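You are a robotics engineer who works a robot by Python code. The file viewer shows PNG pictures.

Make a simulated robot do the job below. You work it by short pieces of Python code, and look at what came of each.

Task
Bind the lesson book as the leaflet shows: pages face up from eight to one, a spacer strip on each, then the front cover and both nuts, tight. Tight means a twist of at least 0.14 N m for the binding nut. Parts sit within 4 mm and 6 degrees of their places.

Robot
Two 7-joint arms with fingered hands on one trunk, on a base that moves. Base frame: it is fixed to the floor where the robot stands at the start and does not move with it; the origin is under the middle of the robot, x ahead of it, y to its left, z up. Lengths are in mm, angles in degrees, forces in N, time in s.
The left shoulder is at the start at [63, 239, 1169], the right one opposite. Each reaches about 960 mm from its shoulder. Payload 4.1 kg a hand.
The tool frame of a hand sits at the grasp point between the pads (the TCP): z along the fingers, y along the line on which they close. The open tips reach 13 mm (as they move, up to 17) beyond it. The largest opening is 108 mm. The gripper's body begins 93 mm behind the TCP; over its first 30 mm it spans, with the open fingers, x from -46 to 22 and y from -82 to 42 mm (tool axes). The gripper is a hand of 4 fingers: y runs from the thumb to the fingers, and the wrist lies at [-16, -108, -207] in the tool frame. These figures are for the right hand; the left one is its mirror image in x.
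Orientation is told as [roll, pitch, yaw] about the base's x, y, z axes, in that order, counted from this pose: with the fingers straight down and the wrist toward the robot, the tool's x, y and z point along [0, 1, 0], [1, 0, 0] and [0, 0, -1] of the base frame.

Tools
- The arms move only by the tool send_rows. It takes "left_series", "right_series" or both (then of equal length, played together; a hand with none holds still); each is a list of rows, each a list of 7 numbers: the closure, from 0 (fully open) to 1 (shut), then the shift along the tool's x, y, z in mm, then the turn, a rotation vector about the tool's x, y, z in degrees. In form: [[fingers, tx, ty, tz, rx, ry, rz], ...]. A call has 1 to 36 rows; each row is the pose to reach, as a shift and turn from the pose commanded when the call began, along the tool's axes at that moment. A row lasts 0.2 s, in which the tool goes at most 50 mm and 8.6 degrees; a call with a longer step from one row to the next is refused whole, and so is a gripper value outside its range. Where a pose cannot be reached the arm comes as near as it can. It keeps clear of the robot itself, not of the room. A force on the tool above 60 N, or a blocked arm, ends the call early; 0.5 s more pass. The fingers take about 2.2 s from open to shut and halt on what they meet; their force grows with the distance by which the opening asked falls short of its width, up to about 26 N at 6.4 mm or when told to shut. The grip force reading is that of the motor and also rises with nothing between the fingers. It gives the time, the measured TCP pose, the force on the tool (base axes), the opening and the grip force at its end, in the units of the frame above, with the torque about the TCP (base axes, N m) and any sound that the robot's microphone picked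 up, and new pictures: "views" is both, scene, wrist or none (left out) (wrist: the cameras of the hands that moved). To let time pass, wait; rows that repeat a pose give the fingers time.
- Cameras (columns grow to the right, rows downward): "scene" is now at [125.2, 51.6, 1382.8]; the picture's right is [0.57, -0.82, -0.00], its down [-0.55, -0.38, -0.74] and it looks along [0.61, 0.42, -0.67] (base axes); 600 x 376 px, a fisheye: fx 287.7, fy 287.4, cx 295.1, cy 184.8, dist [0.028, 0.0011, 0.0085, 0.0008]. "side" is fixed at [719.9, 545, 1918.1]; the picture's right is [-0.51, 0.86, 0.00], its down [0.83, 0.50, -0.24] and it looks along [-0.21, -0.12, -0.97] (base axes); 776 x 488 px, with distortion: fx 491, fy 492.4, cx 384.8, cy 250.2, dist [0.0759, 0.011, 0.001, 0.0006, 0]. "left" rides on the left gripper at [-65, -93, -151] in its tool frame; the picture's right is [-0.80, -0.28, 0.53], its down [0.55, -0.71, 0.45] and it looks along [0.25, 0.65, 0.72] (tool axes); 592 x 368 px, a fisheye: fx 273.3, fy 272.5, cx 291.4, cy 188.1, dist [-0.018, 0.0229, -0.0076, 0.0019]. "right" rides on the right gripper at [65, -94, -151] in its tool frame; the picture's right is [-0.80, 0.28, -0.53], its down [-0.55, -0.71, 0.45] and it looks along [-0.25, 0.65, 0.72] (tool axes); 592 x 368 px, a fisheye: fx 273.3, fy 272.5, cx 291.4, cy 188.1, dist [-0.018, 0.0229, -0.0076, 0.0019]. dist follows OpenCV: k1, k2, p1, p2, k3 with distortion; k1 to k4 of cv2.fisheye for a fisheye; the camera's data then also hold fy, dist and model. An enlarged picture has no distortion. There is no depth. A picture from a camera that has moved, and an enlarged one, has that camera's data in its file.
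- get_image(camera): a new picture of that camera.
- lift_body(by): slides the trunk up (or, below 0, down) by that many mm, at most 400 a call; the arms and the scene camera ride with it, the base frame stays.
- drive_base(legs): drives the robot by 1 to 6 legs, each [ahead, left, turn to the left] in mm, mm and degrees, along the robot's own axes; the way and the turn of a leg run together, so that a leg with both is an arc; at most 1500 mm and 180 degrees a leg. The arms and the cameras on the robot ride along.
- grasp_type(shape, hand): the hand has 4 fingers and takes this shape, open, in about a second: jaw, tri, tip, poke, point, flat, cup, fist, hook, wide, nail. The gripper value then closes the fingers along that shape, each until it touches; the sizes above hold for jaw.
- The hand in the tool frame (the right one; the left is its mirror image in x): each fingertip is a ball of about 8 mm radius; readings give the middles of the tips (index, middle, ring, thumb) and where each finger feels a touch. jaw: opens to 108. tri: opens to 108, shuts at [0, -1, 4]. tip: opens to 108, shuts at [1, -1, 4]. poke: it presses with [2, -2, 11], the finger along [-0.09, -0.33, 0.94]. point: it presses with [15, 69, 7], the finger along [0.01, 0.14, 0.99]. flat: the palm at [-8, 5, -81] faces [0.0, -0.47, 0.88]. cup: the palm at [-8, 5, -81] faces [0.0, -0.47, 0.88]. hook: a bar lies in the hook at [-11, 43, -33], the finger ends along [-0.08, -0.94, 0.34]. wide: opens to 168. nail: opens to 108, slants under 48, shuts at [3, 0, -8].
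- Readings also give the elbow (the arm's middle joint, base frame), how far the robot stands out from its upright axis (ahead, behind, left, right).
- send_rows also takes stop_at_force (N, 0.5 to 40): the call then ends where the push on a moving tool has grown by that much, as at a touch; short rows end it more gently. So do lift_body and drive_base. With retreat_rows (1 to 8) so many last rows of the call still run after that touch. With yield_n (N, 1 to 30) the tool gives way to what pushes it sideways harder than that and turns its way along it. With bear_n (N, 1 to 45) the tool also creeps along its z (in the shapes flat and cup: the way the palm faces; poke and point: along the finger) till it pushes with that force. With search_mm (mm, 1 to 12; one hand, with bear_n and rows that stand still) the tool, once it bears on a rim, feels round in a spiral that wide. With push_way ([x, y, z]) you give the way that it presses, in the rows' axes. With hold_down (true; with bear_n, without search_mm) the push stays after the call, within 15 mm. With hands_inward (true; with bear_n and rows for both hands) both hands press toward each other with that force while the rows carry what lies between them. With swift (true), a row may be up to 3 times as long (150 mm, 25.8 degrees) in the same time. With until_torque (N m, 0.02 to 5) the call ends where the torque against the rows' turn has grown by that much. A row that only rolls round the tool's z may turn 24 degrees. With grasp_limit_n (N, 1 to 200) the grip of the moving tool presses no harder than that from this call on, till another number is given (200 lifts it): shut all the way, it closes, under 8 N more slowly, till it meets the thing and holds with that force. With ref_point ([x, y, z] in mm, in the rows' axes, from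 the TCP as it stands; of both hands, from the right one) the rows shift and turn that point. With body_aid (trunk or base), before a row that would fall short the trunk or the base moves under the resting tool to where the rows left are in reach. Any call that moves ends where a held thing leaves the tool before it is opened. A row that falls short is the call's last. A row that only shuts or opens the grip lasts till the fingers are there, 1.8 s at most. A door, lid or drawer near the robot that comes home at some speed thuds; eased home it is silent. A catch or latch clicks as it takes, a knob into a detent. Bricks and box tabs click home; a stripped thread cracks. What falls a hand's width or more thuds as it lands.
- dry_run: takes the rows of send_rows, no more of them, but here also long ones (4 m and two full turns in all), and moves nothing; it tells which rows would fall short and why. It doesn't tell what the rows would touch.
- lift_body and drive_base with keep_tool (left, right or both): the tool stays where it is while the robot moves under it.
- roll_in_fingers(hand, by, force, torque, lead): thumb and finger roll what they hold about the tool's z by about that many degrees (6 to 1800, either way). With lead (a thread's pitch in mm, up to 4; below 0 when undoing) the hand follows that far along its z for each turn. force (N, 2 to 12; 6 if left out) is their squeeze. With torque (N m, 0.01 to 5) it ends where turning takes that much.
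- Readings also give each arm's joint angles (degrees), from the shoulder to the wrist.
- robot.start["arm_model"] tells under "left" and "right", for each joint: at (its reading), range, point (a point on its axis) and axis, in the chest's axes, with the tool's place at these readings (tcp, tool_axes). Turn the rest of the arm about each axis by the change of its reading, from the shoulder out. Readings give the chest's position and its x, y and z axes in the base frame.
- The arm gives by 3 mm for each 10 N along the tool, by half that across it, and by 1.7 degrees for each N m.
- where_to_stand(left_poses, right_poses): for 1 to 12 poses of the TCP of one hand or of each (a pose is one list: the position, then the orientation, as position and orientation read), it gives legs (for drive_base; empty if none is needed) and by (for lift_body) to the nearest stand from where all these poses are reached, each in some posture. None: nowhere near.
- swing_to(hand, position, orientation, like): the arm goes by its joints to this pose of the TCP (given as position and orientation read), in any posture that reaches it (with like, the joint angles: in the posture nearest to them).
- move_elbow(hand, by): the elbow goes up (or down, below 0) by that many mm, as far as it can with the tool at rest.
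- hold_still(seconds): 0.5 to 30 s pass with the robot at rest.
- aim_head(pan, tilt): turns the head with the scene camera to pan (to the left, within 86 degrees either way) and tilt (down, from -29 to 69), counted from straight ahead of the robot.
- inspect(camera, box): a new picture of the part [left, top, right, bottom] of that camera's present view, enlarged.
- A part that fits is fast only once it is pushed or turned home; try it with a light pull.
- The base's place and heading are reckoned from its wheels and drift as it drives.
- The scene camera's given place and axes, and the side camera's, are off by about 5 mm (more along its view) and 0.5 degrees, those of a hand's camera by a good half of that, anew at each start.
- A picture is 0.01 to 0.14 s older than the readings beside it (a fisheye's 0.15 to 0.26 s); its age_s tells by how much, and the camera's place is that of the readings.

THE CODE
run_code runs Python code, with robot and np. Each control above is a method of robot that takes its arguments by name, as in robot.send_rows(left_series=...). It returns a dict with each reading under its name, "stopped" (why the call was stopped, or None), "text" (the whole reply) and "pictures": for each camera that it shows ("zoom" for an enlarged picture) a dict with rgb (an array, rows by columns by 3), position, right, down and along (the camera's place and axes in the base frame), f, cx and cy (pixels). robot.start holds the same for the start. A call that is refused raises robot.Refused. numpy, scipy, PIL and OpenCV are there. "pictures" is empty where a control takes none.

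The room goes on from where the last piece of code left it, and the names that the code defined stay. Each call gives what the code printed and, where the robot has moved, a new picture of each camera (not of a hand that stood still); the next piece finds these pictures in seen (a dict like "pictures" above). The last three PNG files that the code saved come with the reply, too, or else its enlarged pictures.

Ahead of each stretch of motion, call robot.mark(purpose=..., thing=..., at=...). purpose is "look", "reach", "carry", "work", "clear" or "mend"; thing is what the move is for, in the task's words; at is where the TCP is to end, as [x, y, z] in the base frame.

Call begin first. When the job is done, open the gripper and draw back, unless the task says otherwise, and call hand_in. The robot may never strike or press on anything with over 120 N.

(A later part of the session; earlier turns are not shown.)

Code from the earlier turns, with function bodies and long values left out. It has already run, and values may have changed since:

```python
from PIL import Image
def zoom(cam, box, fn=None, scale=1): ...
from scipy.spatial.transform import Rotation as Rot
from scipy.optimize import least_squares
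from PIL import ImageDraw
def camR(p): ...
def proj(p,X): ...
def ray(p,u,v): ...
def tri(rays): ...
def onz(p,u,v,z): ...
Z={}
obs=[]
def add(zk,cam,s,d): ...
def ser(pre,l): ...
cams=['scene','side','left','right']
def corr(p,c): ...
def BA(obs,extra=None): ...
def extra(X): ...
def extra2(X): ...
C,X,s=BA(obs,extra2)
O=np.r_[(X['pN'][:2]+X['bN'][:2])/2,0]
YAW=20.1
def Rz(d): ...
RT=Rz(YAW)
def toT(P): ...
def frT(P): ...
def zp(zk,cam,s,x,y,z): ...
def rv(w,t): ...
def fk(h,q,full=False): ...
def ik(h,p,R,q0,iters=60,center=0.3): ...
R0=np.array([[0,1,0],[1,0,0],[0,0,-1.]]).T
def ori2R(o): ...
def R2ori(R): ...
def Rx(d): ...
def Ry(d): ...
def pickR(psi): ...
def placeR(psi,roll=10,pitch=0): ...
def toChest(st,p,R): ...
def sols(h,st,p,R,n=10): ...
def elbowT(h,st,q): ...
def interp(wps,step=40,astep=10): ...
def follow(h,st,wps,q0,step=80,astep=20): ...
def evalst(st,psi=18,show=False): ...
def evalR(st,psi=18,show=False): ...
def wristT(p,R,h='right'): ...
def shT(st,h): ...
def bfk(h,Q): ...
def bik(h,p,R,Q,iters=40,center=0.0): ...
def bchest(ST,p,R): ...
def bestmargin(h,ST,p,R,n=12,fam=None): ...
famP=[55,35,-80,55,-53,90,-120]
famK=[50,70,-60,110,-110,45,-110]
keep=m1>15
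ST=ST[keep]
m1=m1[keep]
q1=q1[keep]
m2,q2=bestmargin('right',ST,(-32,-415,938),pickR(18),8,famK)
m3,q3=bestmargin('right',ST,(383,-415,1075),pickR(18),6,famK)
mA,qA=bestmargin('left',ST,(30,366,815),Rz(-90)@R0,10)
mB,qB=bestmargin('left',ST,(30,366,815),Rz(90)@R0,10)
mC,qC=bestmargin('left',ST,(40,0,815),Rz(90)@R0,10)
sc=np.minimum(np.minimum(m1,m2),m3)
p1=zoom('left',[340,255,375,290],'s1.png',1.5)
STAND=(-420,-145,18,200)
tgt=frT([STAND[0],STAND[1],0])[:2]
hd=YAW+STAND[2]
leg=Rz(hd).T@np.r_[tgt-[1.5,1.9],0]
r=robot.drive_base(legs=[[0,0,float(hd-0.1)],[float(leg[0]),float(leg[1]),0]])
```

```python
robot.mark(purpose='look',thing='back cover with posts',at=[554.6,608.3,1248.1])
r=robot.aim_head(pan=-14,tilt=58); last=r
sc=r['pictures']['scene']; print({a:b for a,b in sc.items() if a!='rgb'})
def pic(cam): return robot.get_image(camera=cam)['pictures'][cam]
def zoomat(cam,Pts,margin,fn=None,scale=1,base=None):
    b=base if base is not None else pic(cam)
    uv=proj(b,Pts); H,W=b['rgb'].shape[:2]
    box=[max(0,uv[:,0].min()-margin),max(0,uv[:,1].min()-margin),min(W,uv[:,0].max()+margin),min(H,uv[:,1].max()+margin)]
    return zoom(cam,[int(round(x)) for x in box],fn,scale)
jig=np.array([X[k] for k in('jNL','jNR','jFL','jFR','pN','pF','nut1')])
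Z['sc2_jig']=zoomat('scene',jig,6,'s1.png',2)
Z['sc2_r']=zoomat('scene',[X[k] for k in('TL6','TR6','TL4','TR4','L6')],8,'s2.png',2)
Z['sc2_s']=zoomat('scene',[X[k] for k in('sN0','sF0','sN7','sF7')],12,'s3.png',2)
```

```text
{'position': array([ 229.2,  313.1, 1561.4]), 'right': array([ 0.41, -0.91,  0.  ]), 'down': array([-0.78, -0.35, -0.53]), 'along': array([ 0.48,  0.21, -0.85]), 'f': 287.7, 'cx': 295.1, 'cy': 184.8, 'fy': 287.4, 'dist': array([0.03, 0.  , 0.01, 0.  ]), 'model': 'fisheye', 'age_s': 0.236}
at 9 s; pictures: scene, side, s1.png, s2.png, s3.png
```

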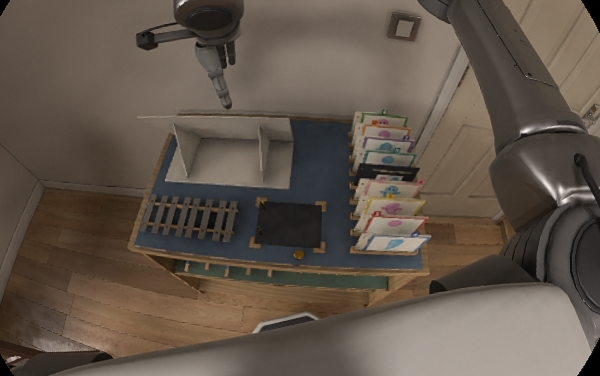

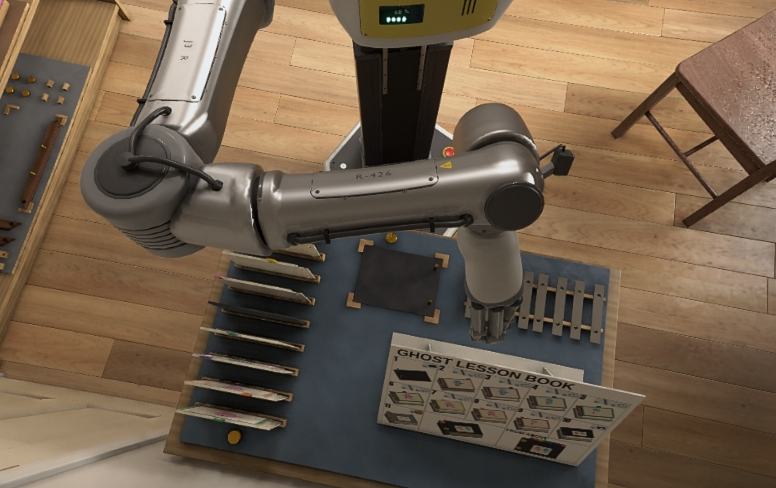

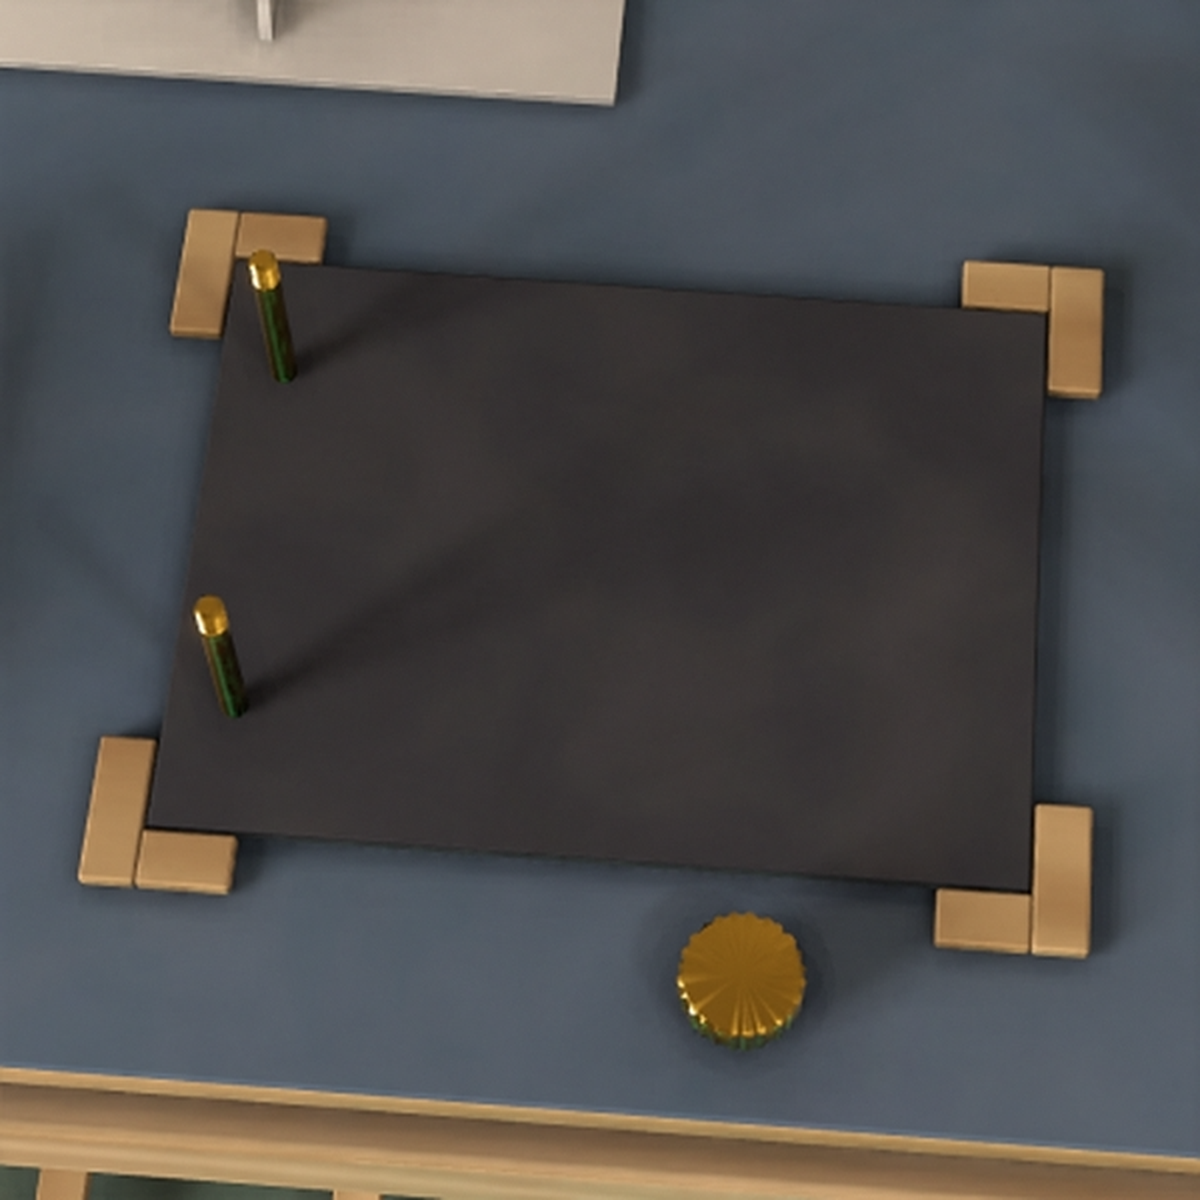

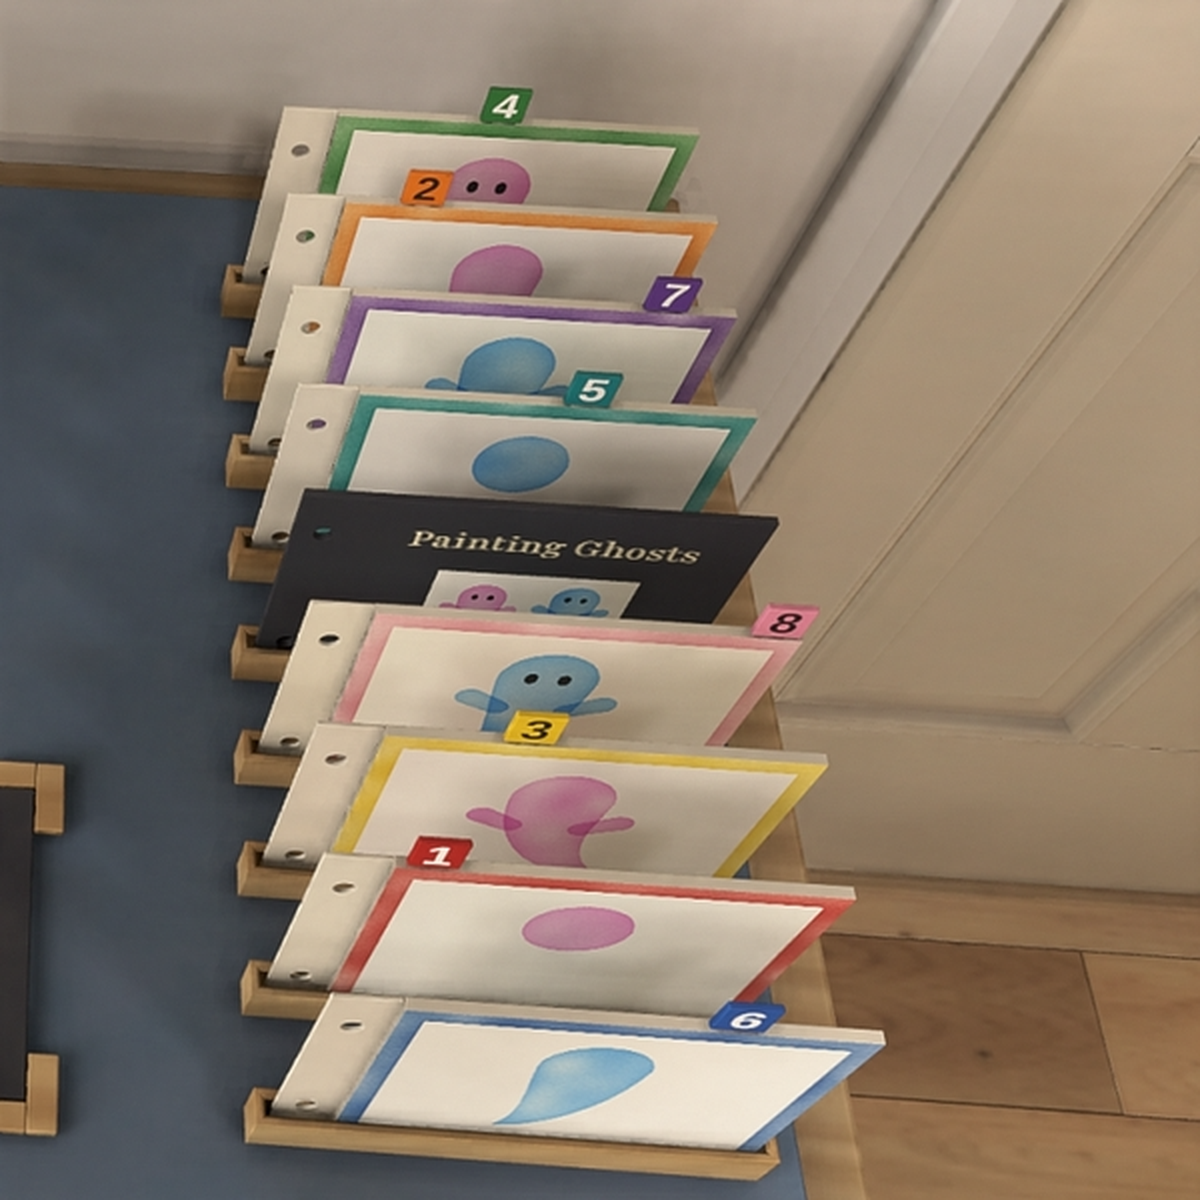

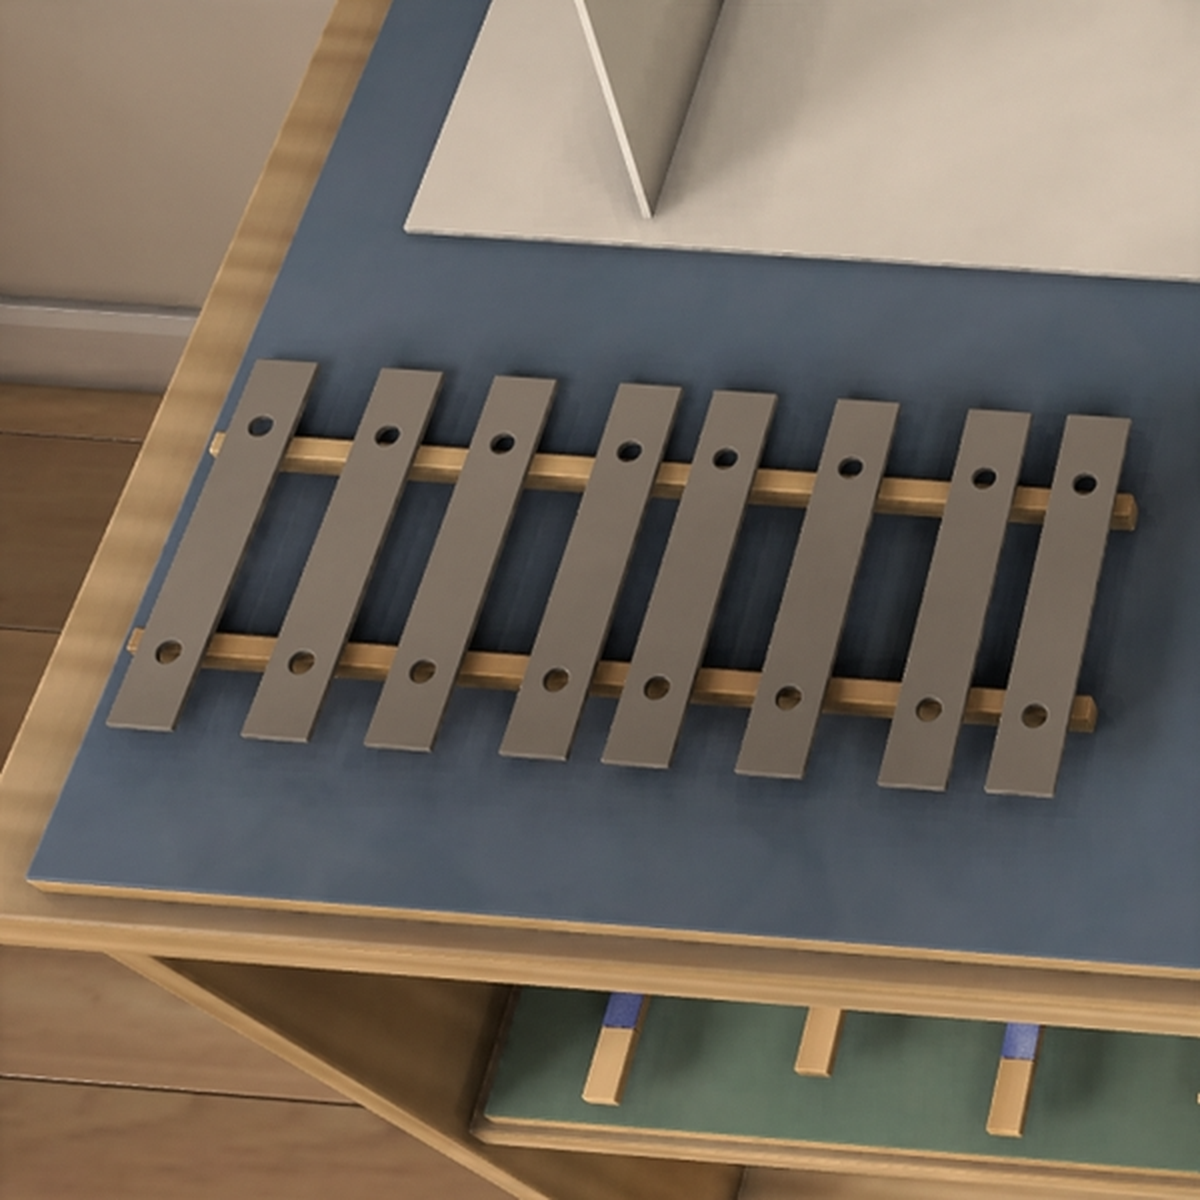

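```python
def zoomat2(cam,Pts,margin,fn,scale=2):
    p=zoomat(cam,Pts,margin,None)
    im=Image.fromarray(p['rgb']); im=im.resize((im.width*scale,im.height*scale),Image.LANCZOS); im.save(fn); return p
Z['r2_s']=zoomat2('right',[X[k] for k in('sN0','sF0','sN7','sF7','pN','pF','jFL','jNL')],8,'s1.png')
Z['l2_s']=zoomat2('left',[X[k] for k in('sN0','sF0','sN7','sF7','pN','pF','jFL','jNL')],8,'s2.png')
for k in('r2_s','l2_s'):
    print(k,{n:((proj(Z[k],X[n])[0]+.5)*2-.5).round() for n in('sN0','sF0','sN7','sF7','pN','pF','jFL','jNL')})
```

```text
r2_s {'sN0': array([745., 352.]), 'sF0': array([847., 263.]), 'sN7': array([483.,  79.]), 'sF7': array([619.,  21.]), 'pN': array([850., 433.]), 'pF': array([943., 330.]), 'jFL': array([946., 270.]), 'jNL': array([764., 457.])}
l2_s {'sN0': array([718., 635.]), 'sF0': array([611., 500.]), 'sN7': array([ 77., 767.]), 'sF7': array([ 35., 649.]), 'pN': array([1056.,  502.]), 'pF': array([901., 360.]), 'jFL': array([713., 391.]), 'jNL': array([970., 662.])}
at 9 s; pictures: s1.png, s2.png
```

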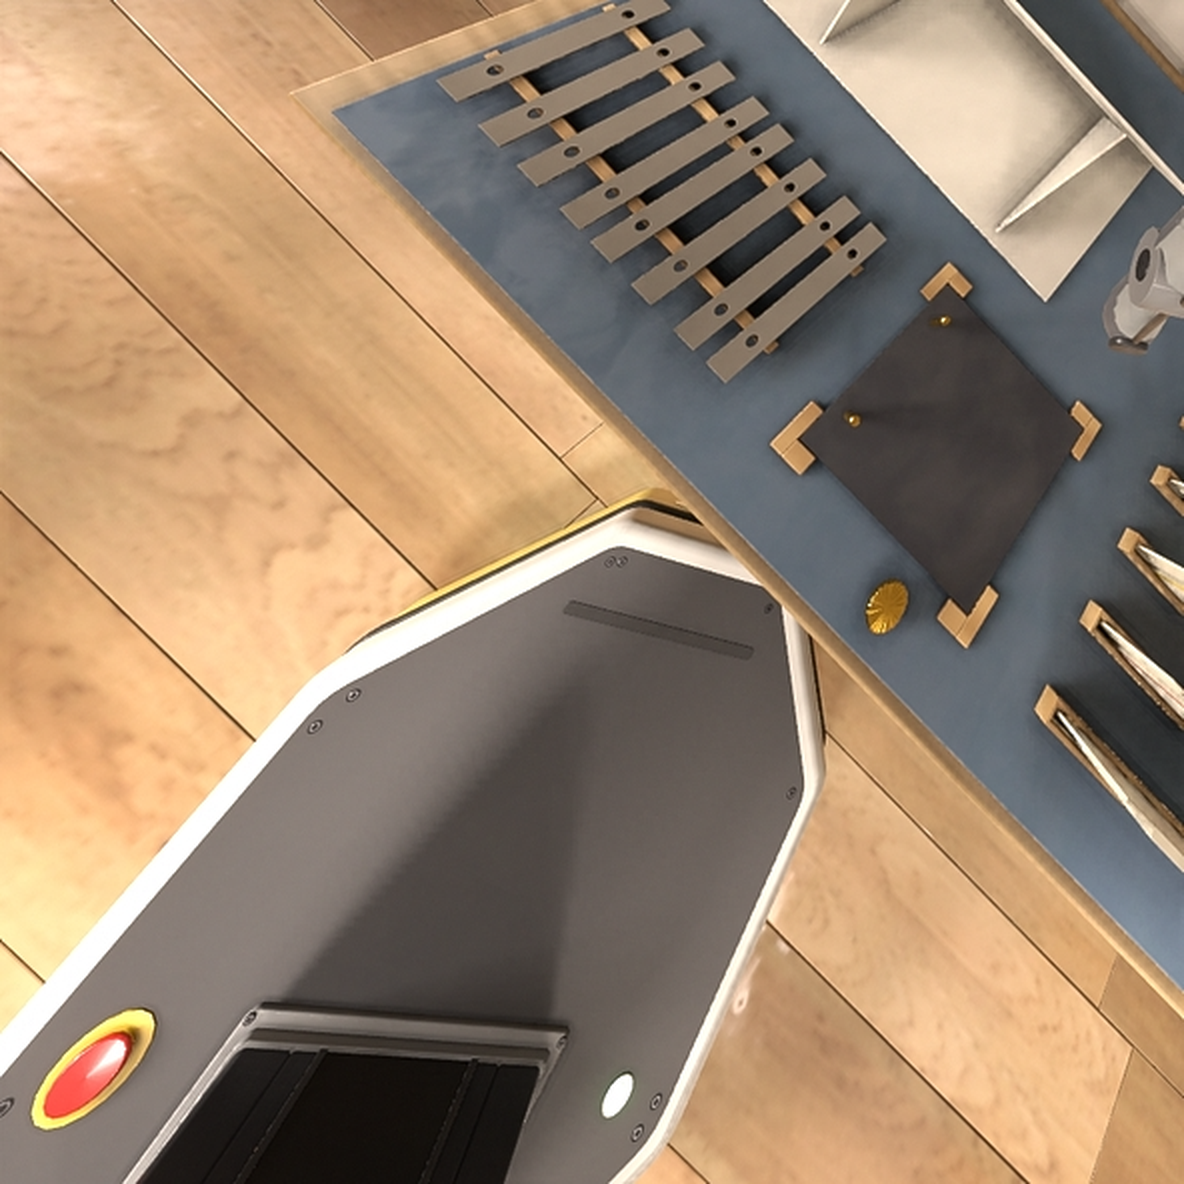

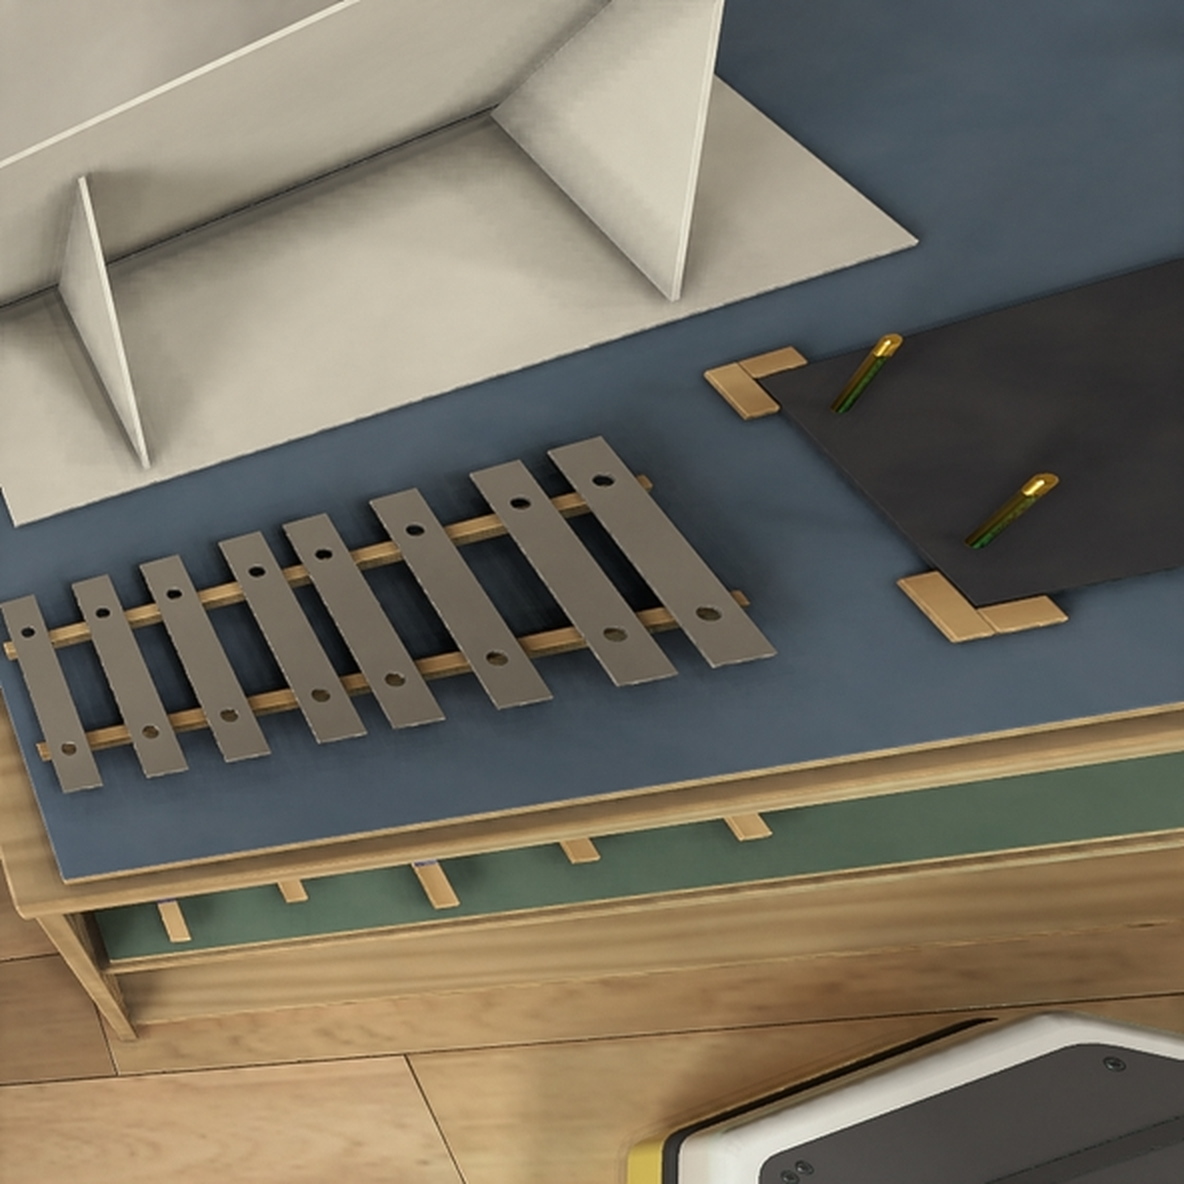

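```python
add('sc2_jig','scene',2,dict(jNL=(79,881),jNR=(1089,955),jFR=(1103,268),jFL=(189,209),cNL=(151,824),cNR=(1029,888),cFR=(1045,315),pN=(209,604),pF=(262,257),nut1=(741,975)))
add('sc2_r','scene',2,ser('H',[(351,1025),(343,887),(335,759),(328,639),(322,533),(316,424),(310,327),(305,236),(300,150)]))
add('sc2_r','scene',2,ser('TL',[(332,994),(325,854),(317,725),(310,601),(304,491),(298,384),(293,287),(288,196),(284,107)]))
add('sc2_r','scene',2,dict(L6=(306,1105)))
n2=[(1034,715),(928,709),(788,697),(657,687),(555,679),(422,671),(301,662),(168,652)]
f2=[(1084,484),(984,478),(850,467),(725,458),(629,451),(503,443),(386,435),(260,426)]
rn=[(752,341),(721,310),(680,266),(641,225),(612,193),(572,152),(535,114),(494,70)]
rf=[(852,254),(825,226),(790,187),(756,151),(730,123),(695,86),(663,52),(628,14)]
ln=[(708,613),(615,634),(497,658),(395,680),(320,695),(229,715),(150,731),(69,748)]
lf=[(603,481),(520,503),(415,530),(323,554),(257,571),(174,594),(102,612),(28,632)]
for i in range(8):
    add('sc2_s','scene',2,{f'sN{i}':n2[i],f'sF{i}':f2[i]}); add('r2_s','right',2,{f'sN{i}':rn[i],f'sF{i}':rf[i]}); add('l2_s','left',2,{f'sN{i}':ln[i],f'sF{i}':lf[i]})
add('r2_s','right',2,dict(jNL=(770,445),jFL=(948,262),jFR=(1101,425),jNR=(967,647),nut1=(886,607)))
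add('l2_s','left',2,dict(jNL=(955,639),jFL=(705,373),pN=(1052,478),pF=(897,339)))
EP2={'sc2_jig','sc2_r','sc2_s','r2_s','l2_s'}
def corrL(p,c):
    q=dict(p); R=camR(p); q['position']=p['position']+R@c[:3]; R=R@Rot.from_rotvec(np.radians(c[3:6])).as_matrix(); q['right'],q['down'],q['along']=R.T; return q
O1=O.copy(); RT1=RT.copy()
XT0={n:toT(X[n]) for n in X}
def tframe(o): return np.array([o[0],o[1],0]),Rz(o[2])
def BA2(obs,XT0,C0=None,o2=None,extra=None):
    names=sorted({o[0] for o in obs}); idx={n:i for i,n in enumerate(names)}
    groups={}
    for n,zk,cam,u,v in obs: groups.setdefault((zk,cam),[]).append((idx[n],u,v))
    groups={k:np.array(v) for k,v in groups.items()}
    def res(x):
        C={c:x[6*i:6*i+6] for i,c in enumerate(cams)}; P=x[30:].reshape(-1,3); XX=dict(zip(names,P)); r=[]
        for (zk,cam),g in groups.items():
            o,R=tframe(x[27:30] if zk in EP2 else x[24:27])
            r.append(((proj(corrL(Z[zk],C[cam]),P[g[:,0].astype(int)]@R.T+o)-g[:,1:])/0.7).ravel())
        for c in cams:
            s=(3,0.3) if c in('scene','side') else (1.7,0.17)
            r+= [C[c][:3]/s[0],C[c][3:]/s[1]]
        r.append(np.array(extra2(XX))); r.append(XX['pN'][:2]/0.01); r.append([XX['pF'][1]/0.01,(XX['pF'][0]-80)/0.1])
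        return np.concatenate(r)
    x0=np.r_[np.zeros(24),O1[:2],20.1,O1[:2],20.1,np.array([XT0[n] for n in names]).ravel()]
    s=least_squares(res,x0,loss='soft_l1')
    return {c:s.x[6*i:6*i+6] for i,c in enumerate(cams)},s.x[24:27],s.x[27:30],dict(zip(names,s.x[30:].reshape(-1,3))),s
CL,o1,o2,XT,s=BA2(obs,XT0)
print(CL,o1,o2,np.sqrt(np.mean(s.fun[:2*len(obs)]**2))*.7)
for n in XT: print(n,XT[n],end='; ')
```

```text
{'scene': array([-1.16, -2.87, -3.33,  0.05, -0.06,  0.26]), 'side': array([-2.26, -0.57, -2.19,  0.  ,  0.02, -0.08]), 'left': array([ 0.6 ,  1.09,  0.84, -0.11, -0.15,  0.4 ]), 'right': array([-1.28,  1.6 , -4.71,  0.21,  0.21,  0.19])} [465.53 524.92  19.87] [469.11 527.72  19.52] 0.47366613375731287
H1 [  22.54 -274.66  906.89]; H2 [ 335.45 -274.61  906.64]; H3 [  74.56 -274.78  906.9 ]; H4 [ 388.07 -274.83  906.35]; H5 [ 231.01 -274.71  907.  ]; H6 [ -29.41 -274.58  906.95]; H7 [ 283.57 -274.72  906.56]; H8 [ 127.21 -274.73  906.72]; HC [ 177.15 -274.81  906.76]; L6 [ -29.38 -274.7   825.91]; TL1 [  22.62 -263.18  931.59]; TL2 [ 335.85 -263.03  931.12]; TL3 [  74.47 -263.27  931.49]; TL4 [ 387.95 -263.17  931.23]; TL5 [ 230.83 -263.22  931.43]; TL6 [ -28.98 -263.01  931.39]; TL7 [ 284.41 -262.85  931.04]; TL8 [ 126.79 -263.25  931.63]; TLC [ 176.83 -263.23  931.54]; TR1 [  19.95 -443.19  931.22]; TR2 [ 331.91 -442.87  931.51]; TR3 [  72.1  -443.06  931.22]; TR4 [ 383.97 -442.89  931.41]; TR5 [ 228.17 -443.08  931.5 ]; TR6 [ -32.24 -442.94  931.22]; TR7 [ 280.31 -443.04  931.47]; TR8 [ 123.72 -442.76  931.38]; TRC [ 176.58 -442.69  931.28]; bF [ 80.36   0.31 804.91]; bN [  0.17   0.39 804.56]; cFL [106.92  15.17 805.09]; cFR [ 108.17 -170.22  805.07]; cNL [-27.77  14.69 805.09]; cNR [ -27.5  -170.55  805.05]; jFL [120.31  28.12 804.69]; jFR [ 120.76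 -183.13  804.66]; jNL [-40.67  27.57 804.65]; jNR [ -40.55 -183.23  804.58]; lbL [156.73 353.56 803.84]; lbR [158.16 -67.49 804.53]; lfR [350.6  -66.19 805.36]; ltL [ 196.87  352.26 1067.72]; ltR [ 199.07  -67.85 1067.16]; nut1 [ -53.39 -112.25  814.42]; pF [ 80.     0.   858.87]; pN [ -0.   -0.  858.8]; sF0 [ 69.75  93.09 816.58]; sF1 [ 69.35 125.96 816.59]; sF2 [ 69.79 170.17 816.62]; sF3 [ 69.91 211.65 816.63]; sF4 [ 70.1  243.54 816.66]; sF5 [ 69.76 285.79 816.64]; sF6 [ 69.83 324.52 816.64]; sF7 [ 70.   367.17 816.63]; sN0 [-10.2   93.05 816.63]; sN1 [-10.76 125.88 816.62]; sN2 [-10.28 170.   816.65]; sN3 [-10.21 211.48 816.64]; sN4 [ -9.89 243.64 816.63]; sN5 [-10.38 285.79 816.65]; sN6 [-10.34 324.33 816.64]; sN7 [-10.1  367.07 816.63];
at 9 s; pictures: none, as the robot has not moved
```

```python
O,RT=tframe(o2); YAW=o2[2]
def pose(r,h): return np.array(r[h+'_position'],float),ori2R(r[h+'_orientation'])
def poseT(r,h):
    p,R=pose(r,h); return toT(p),RT.T@R
def cz(p,cam): return corrL(p,CL[cam])
def draw(p,cam,pts,fn,scale=2,lines=(),col=(255,0,0),rad=3,inT=True):
    im=Image.fromarray(p['rgb']); im=im.resize((int(im.width*scale),int(im.height*scale)),Image.LANCZOS); d=ImageDraw.Draw(im); q=cz(p,cam)
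    f=lambda P:(proj(q,frT(P) if inT else P)+.5)*scale-.5
    if len(pts):
        for u,v in f(np.array(pts,float)): d.ellipse([u-rad,v-rad,u+rad,v+rad],outline=col)
    for L in lines: d.line([tuple(x) for x in f(np.array(L,float))],fill=(0,255,0),width=1)
    im.save(fn)
p,R=poseT(last,'right'); print(p,R)
w=wristT(p,R)
Zs=zoom('side',[420,85,600,350])
circ=lambda c,r,n=36:[np.array(c)+r*np.array([np.cos(t),np.sin(t),0]) for t in np.linspace(0,2*np.pi,n)]
draw(Zs,'side',[w,p,p+R@[65,-94,-151]],'s1.png',2,[circ(w,50),circ(w,75),circ(p+R@[65,-94,-151],20)])
Zs=zoom('scene',[120,0,270,120])
draw(Zs,'scene',[w,p,p+R@[65,-94,-151]],'s2.png',2,[circ(p+R@[65,-94,-151],20)])
```

```text
[ 107.54   47.48 1248.1 ] [[-0.32  0.95  0.  ]
 [ 0.95  0.32  0.  ]
 [ 0.    0.   -1.  ]]
at 9 s; pictures: s1.png, s2.png
```

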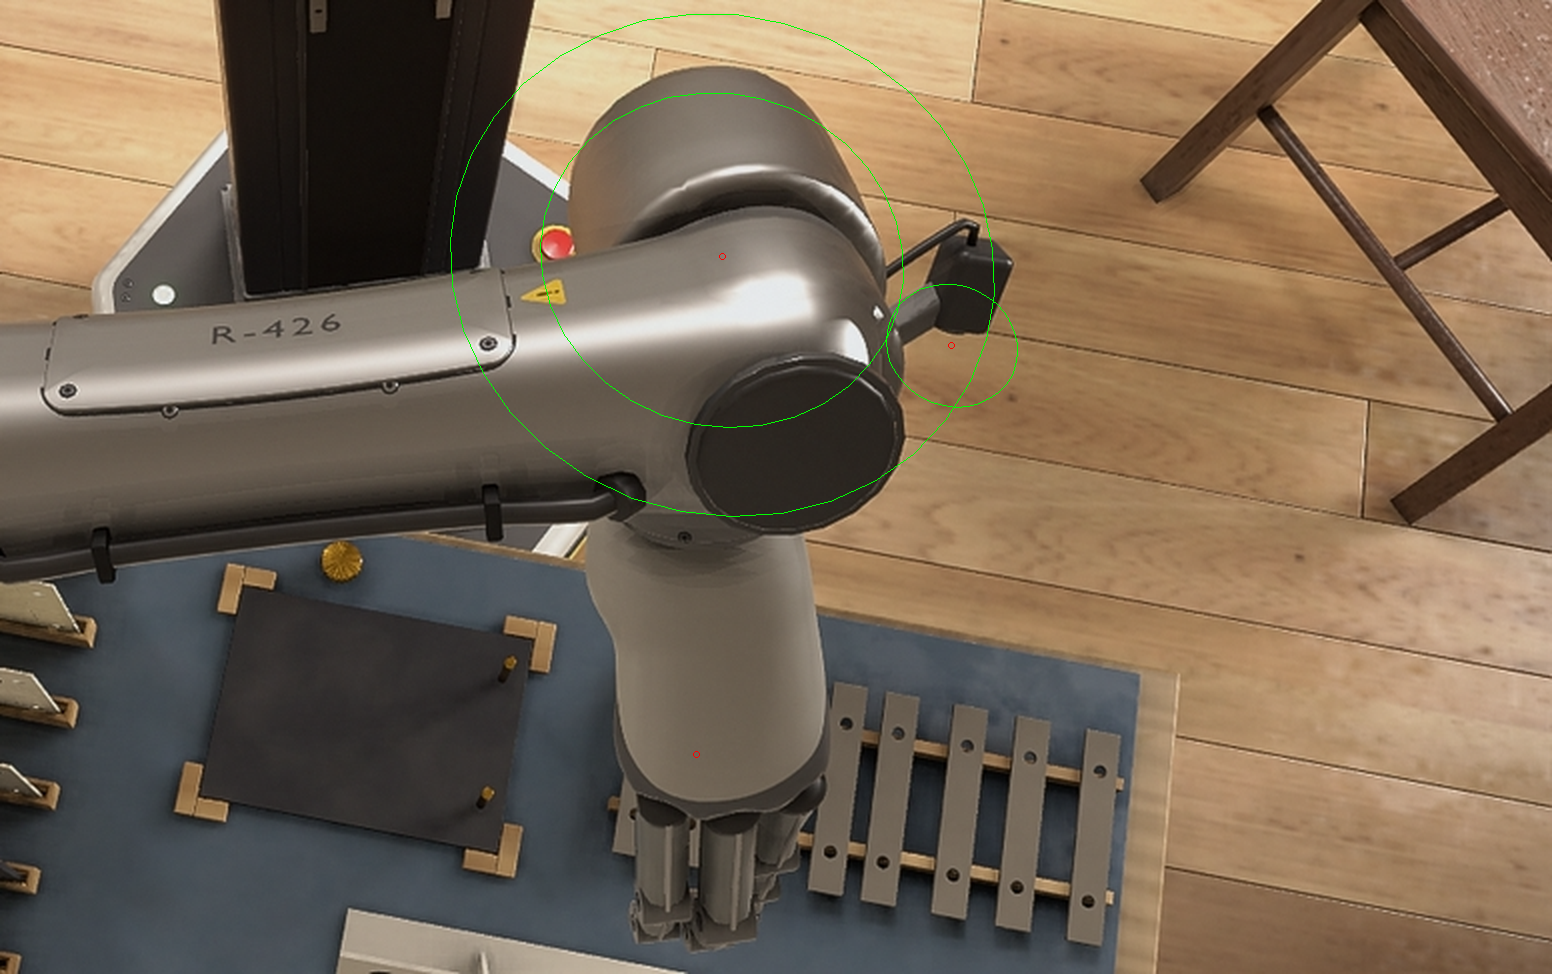

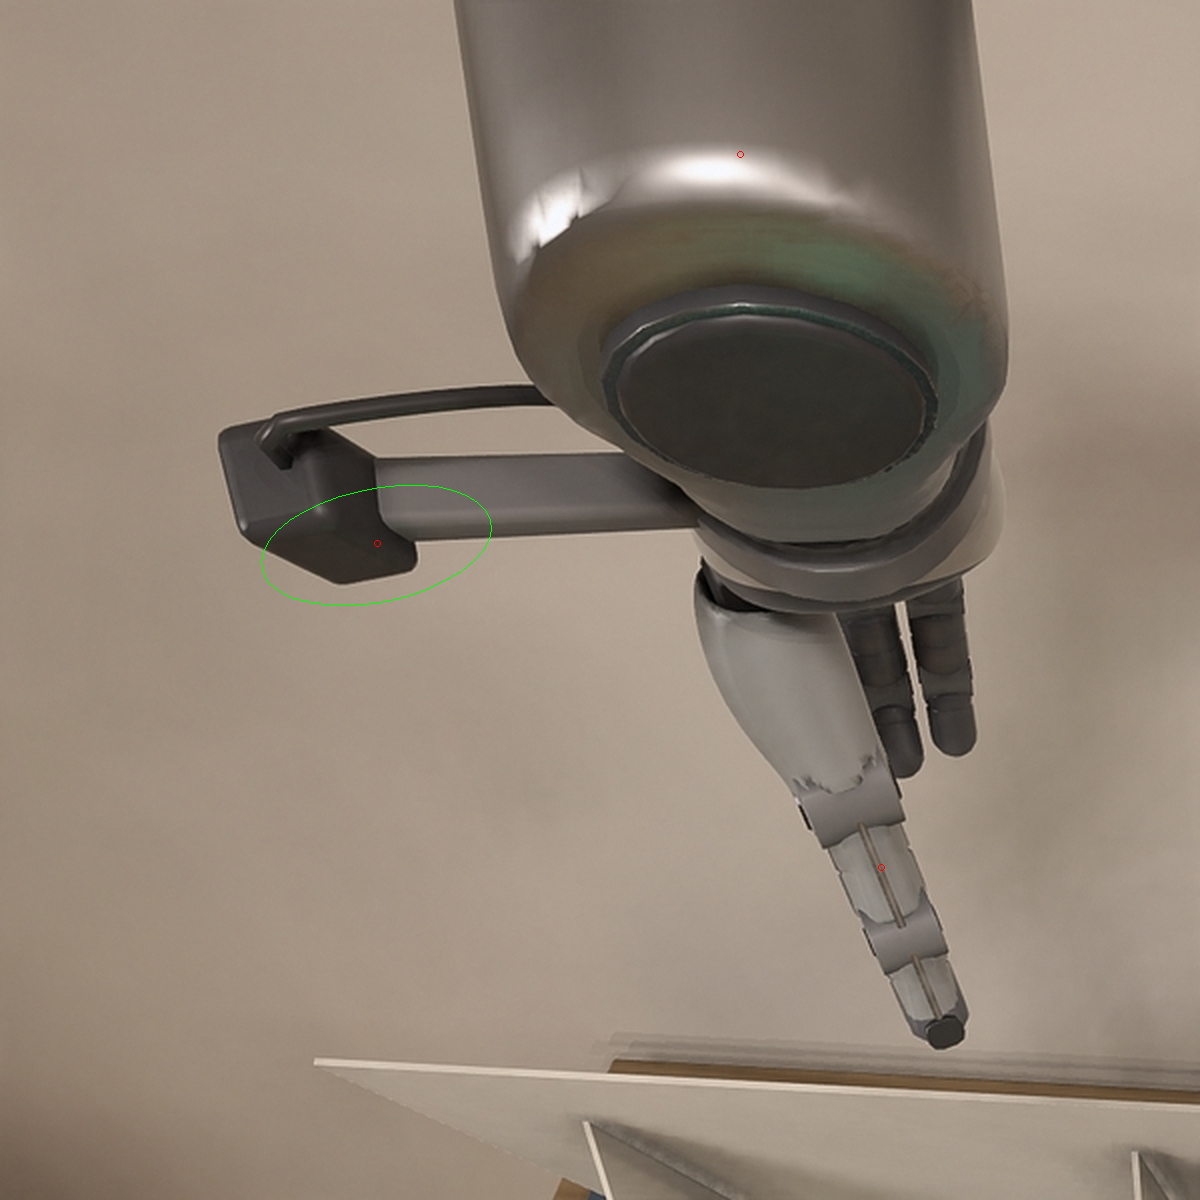

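```python
from scipy.interpolate import PchipInterpolator, CubicSpline
def mkpath(start,wps,v=42,w=7.6,ease=True,nmin=1,c0=None,smooth=True,endslow=1.0):
    """start=(p,R) table frame; wps=[(p,R,closure)]; returns list of (p,R,c)"""
    P=[np.array(start[0],float)]+[np.array(x[0],float) for x in wps]; Rs=[start[1]]+[x[1] for x in wps]
    Cs=[wps[0][2] if c0 is None else c0]+[x[2] for x in wps]
    W=[Rot.from_matrix(Rs[0].T@R).as_rotvec() for R in Rs]
    d=[max(np.linalg.norm(P[i+1]-P[i])/v,np.degrees(np.linalg.norm(Rot.from_matrix(Rs[i].T@Rs[i+1]).as_rotvec()))/w,1e-3) for i in range(len(wps))]
    s=np.r_[0,np.cumsum(d)]; Y=np.c_[P,W,Cs]
    ss=np.linspace(0,s[-1],600)
    YY=PchipInterpolator(s,Y)(ss) if (smooth and len(s)>2) else np.array([np.interp(ss,s,Y[:,j]) for j in range(7)]).T
    RR=Rot.from_rotvec(YY[:,3:6]); dd=np.maximum(np.linalg.norm(np.diff(YY[:,:3],axis=0),axis=1)/v,np.degrees((RR[:-1].inv()*RR[1:]).magnitude())/w)+1e-9
    L=np.r_[0,np.cumsum(dd)]; T=L[-1]
    n=max(nmin,int(np.ceil(T)))
    while True:
        wt=np.ones(n)
        if ease and n>=3:
            wt[0]=.5; wt[-1]=.4*endslow
            if n>=6: wt[1]=.85; wt[-2]=.75*(endslow**.5)
        if T/wt.sum()<=1.0: break
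        n+=1
    t=np.cumsum(wt)/wt.sum()*T
    out=np.array([np.interp(t,L,YY[:,j]) for j in range(7)]).T
    return [(o[:3],Rs[0]@Rot.from_rotvec(o[3:6]).as_matrix(),float(np.clip(o[6],0,1))) for o in out]
def torows(start,path):
    p0,Ra=start
    return [[float(c)]+[float(x) for x in Ra.T@(p-p0)]+[float(x) for x in np.degrees(Rot.from_matrix(Ra.T@R).as_rotvec())] for p,R,c in path]
CLO={'left':0.,'right':0.}
def st(h=None,r=None):
    r=r or last
    for hh in ([h] if h else['left','right']):
        p,R=poseT(r,hh); F=RT.T@np.array(r[hh+'_contact_force'])
        print(hh,'T',p.round(1),'ori',R2ori(R).round(1),'open',r[hh+'_opening'],'gf',r[hh+'_gripper_force'],'F',F.round(1),'tq',(RT.T@np.array(r[hh+'_ft_torque'])).round(2),'q',np.round(r[hh+'_joint angles']),'tips',r[hh+'_fingertips'], {k:v for k,v in r.items() if k.startswith(hh) and 'touch' in k})
    print('t',r['time_s'],'stopped',r['stopped'],'chest z',r['chest position'][2],{k:v for k,v in r.items() if 'sound' in k or 'heard' in k})
def plan(h,wps,**kw):
    s=poseT(last,h); return torows(s,mkpath(s,wps,c0=kw.pop('c0',CLO[h]),**kw))
def send(right=None,left=None,quiet=False,**kw):
    global last
    a={}
    if right is not None and left is not None:
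        n=max(len(right),len(left)); right=right+[right[-1]]*(n-len(right)); left=left+[left[-1]]*(n-len(left))
    if right is not None: a['right_series']=right
    if left is not None: a['left_series']=left
    r=robot.send_rows(**a,views=kw.pop('views','none'),**kw); last=r
    if right is not None: CLO['right']=right[-1][0]
    if left is not None: CLO['left']=left[-1][0]
    if not quiet: st(None if len(a)==2 else ('right' if right is not None else 'left'))
    return r
def mark(purpose,thing,pT): robot.mark(purpose=purpose,thing=thing,at=[round(float(x),1) for x in frT(pT)])
PSI=19; UG=141
SLOT={'6':-30,'1':22,'3':74,'8':126.3,'C':178.3,'5':230.4,'7':283,'2':335,'4':387.4}
def pickP(k): return np.array([SLOT[k],-274.7-UG,917.4])
mark('reach','page 8',pickP('8'))
last=robot.grasp_type(shape='tri',hand='right'); st('right')
rows=plan('right',[((120,-300,1100),pickR(14),.76),(pickP('8')+[0,0,55],pickR(PSI),.76)])
print(len(rows)); print(robot.dry_run(right_series=rows)['text'])
```

```text
right T [ 107.5   47.4 1248.1] ori [ 0.   0.1 18.7] open 105.5 gf 0.1 F [-0.5  0.4  0.7] tq [ 0.02  0.02 -0.02] q [  94.   39.  -67.  107. -115.   93.  -95.] tips [[9.6, 61.0, 3.5], [-10.1, 62.0, 4.2], [-27.6, -7.7, -54.0], [-6.9, -61.0, 2.0]] {}
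t 10.1 stopped None chest z 1369.0 {}
15
every row is in reach
right fingertips at the last pose, as now bent (base frame): [[781.0, 206.0, 973.0], [788.0, 189.0, 967.0], [734.0, 133.0, 1016.0], [672.0, 150.0, 969.0]]
at 10 s; pictures: scene, side
```

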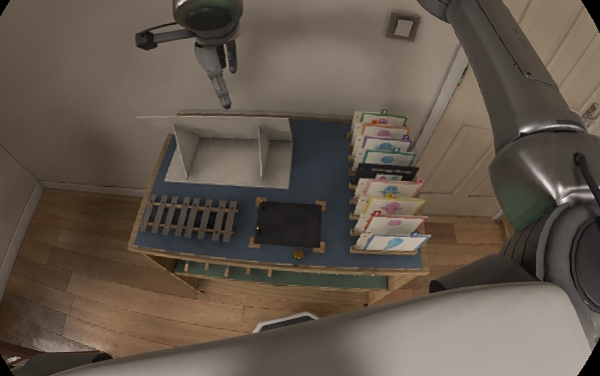

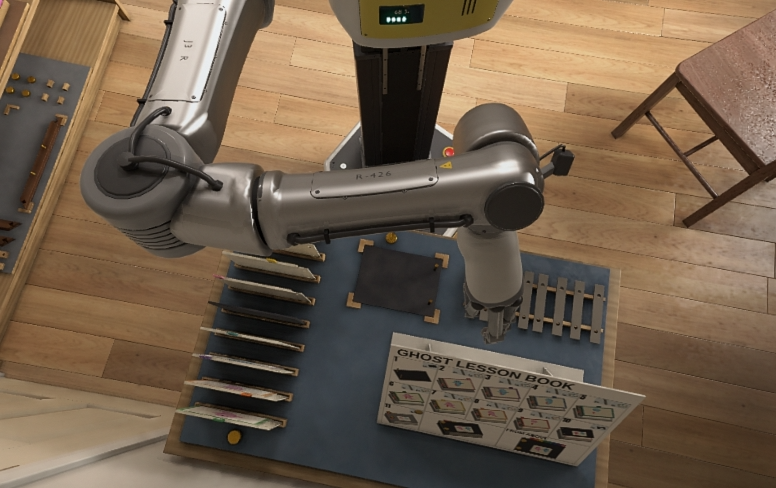

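```python
p,R=poseT(last,'right')
def tl(x): return p+R@np.array(x,float)
def zT(cam,PtsT,margin=6):
    b=pic(cam); uv=proj(cz(b,cam),frT(np.array(PtsT,float))); H,W=b['rgb'].shape[:2]
    box=[max(0,uv[:,0].min()-margin),max(0,uv[:,1].min()-margin),min(W,uv[:,0].max()+margin),min(H,uv[:,1].max()+margin)]
    return zoom(cam,[int(round(x)) for x in box])
lines=[[tl([-28,y,z]) for y in(-30,30)] for z in(-20,-30,-40)]
for i,cam in enumerate(['scene','side','right']):
    q=zT(cam,[tl([-40,-30,-80]),tl([-40,50,0]),tl([10,60,10]),tl([-40,-30,0])],8)
    draw(q,cam,[tl(t) for t in last['right_fingertips']],f's{i+1}.png',1.5,lines)
```

```text
at 10 s; pictures: s1.png, s2.png, s3.png
```

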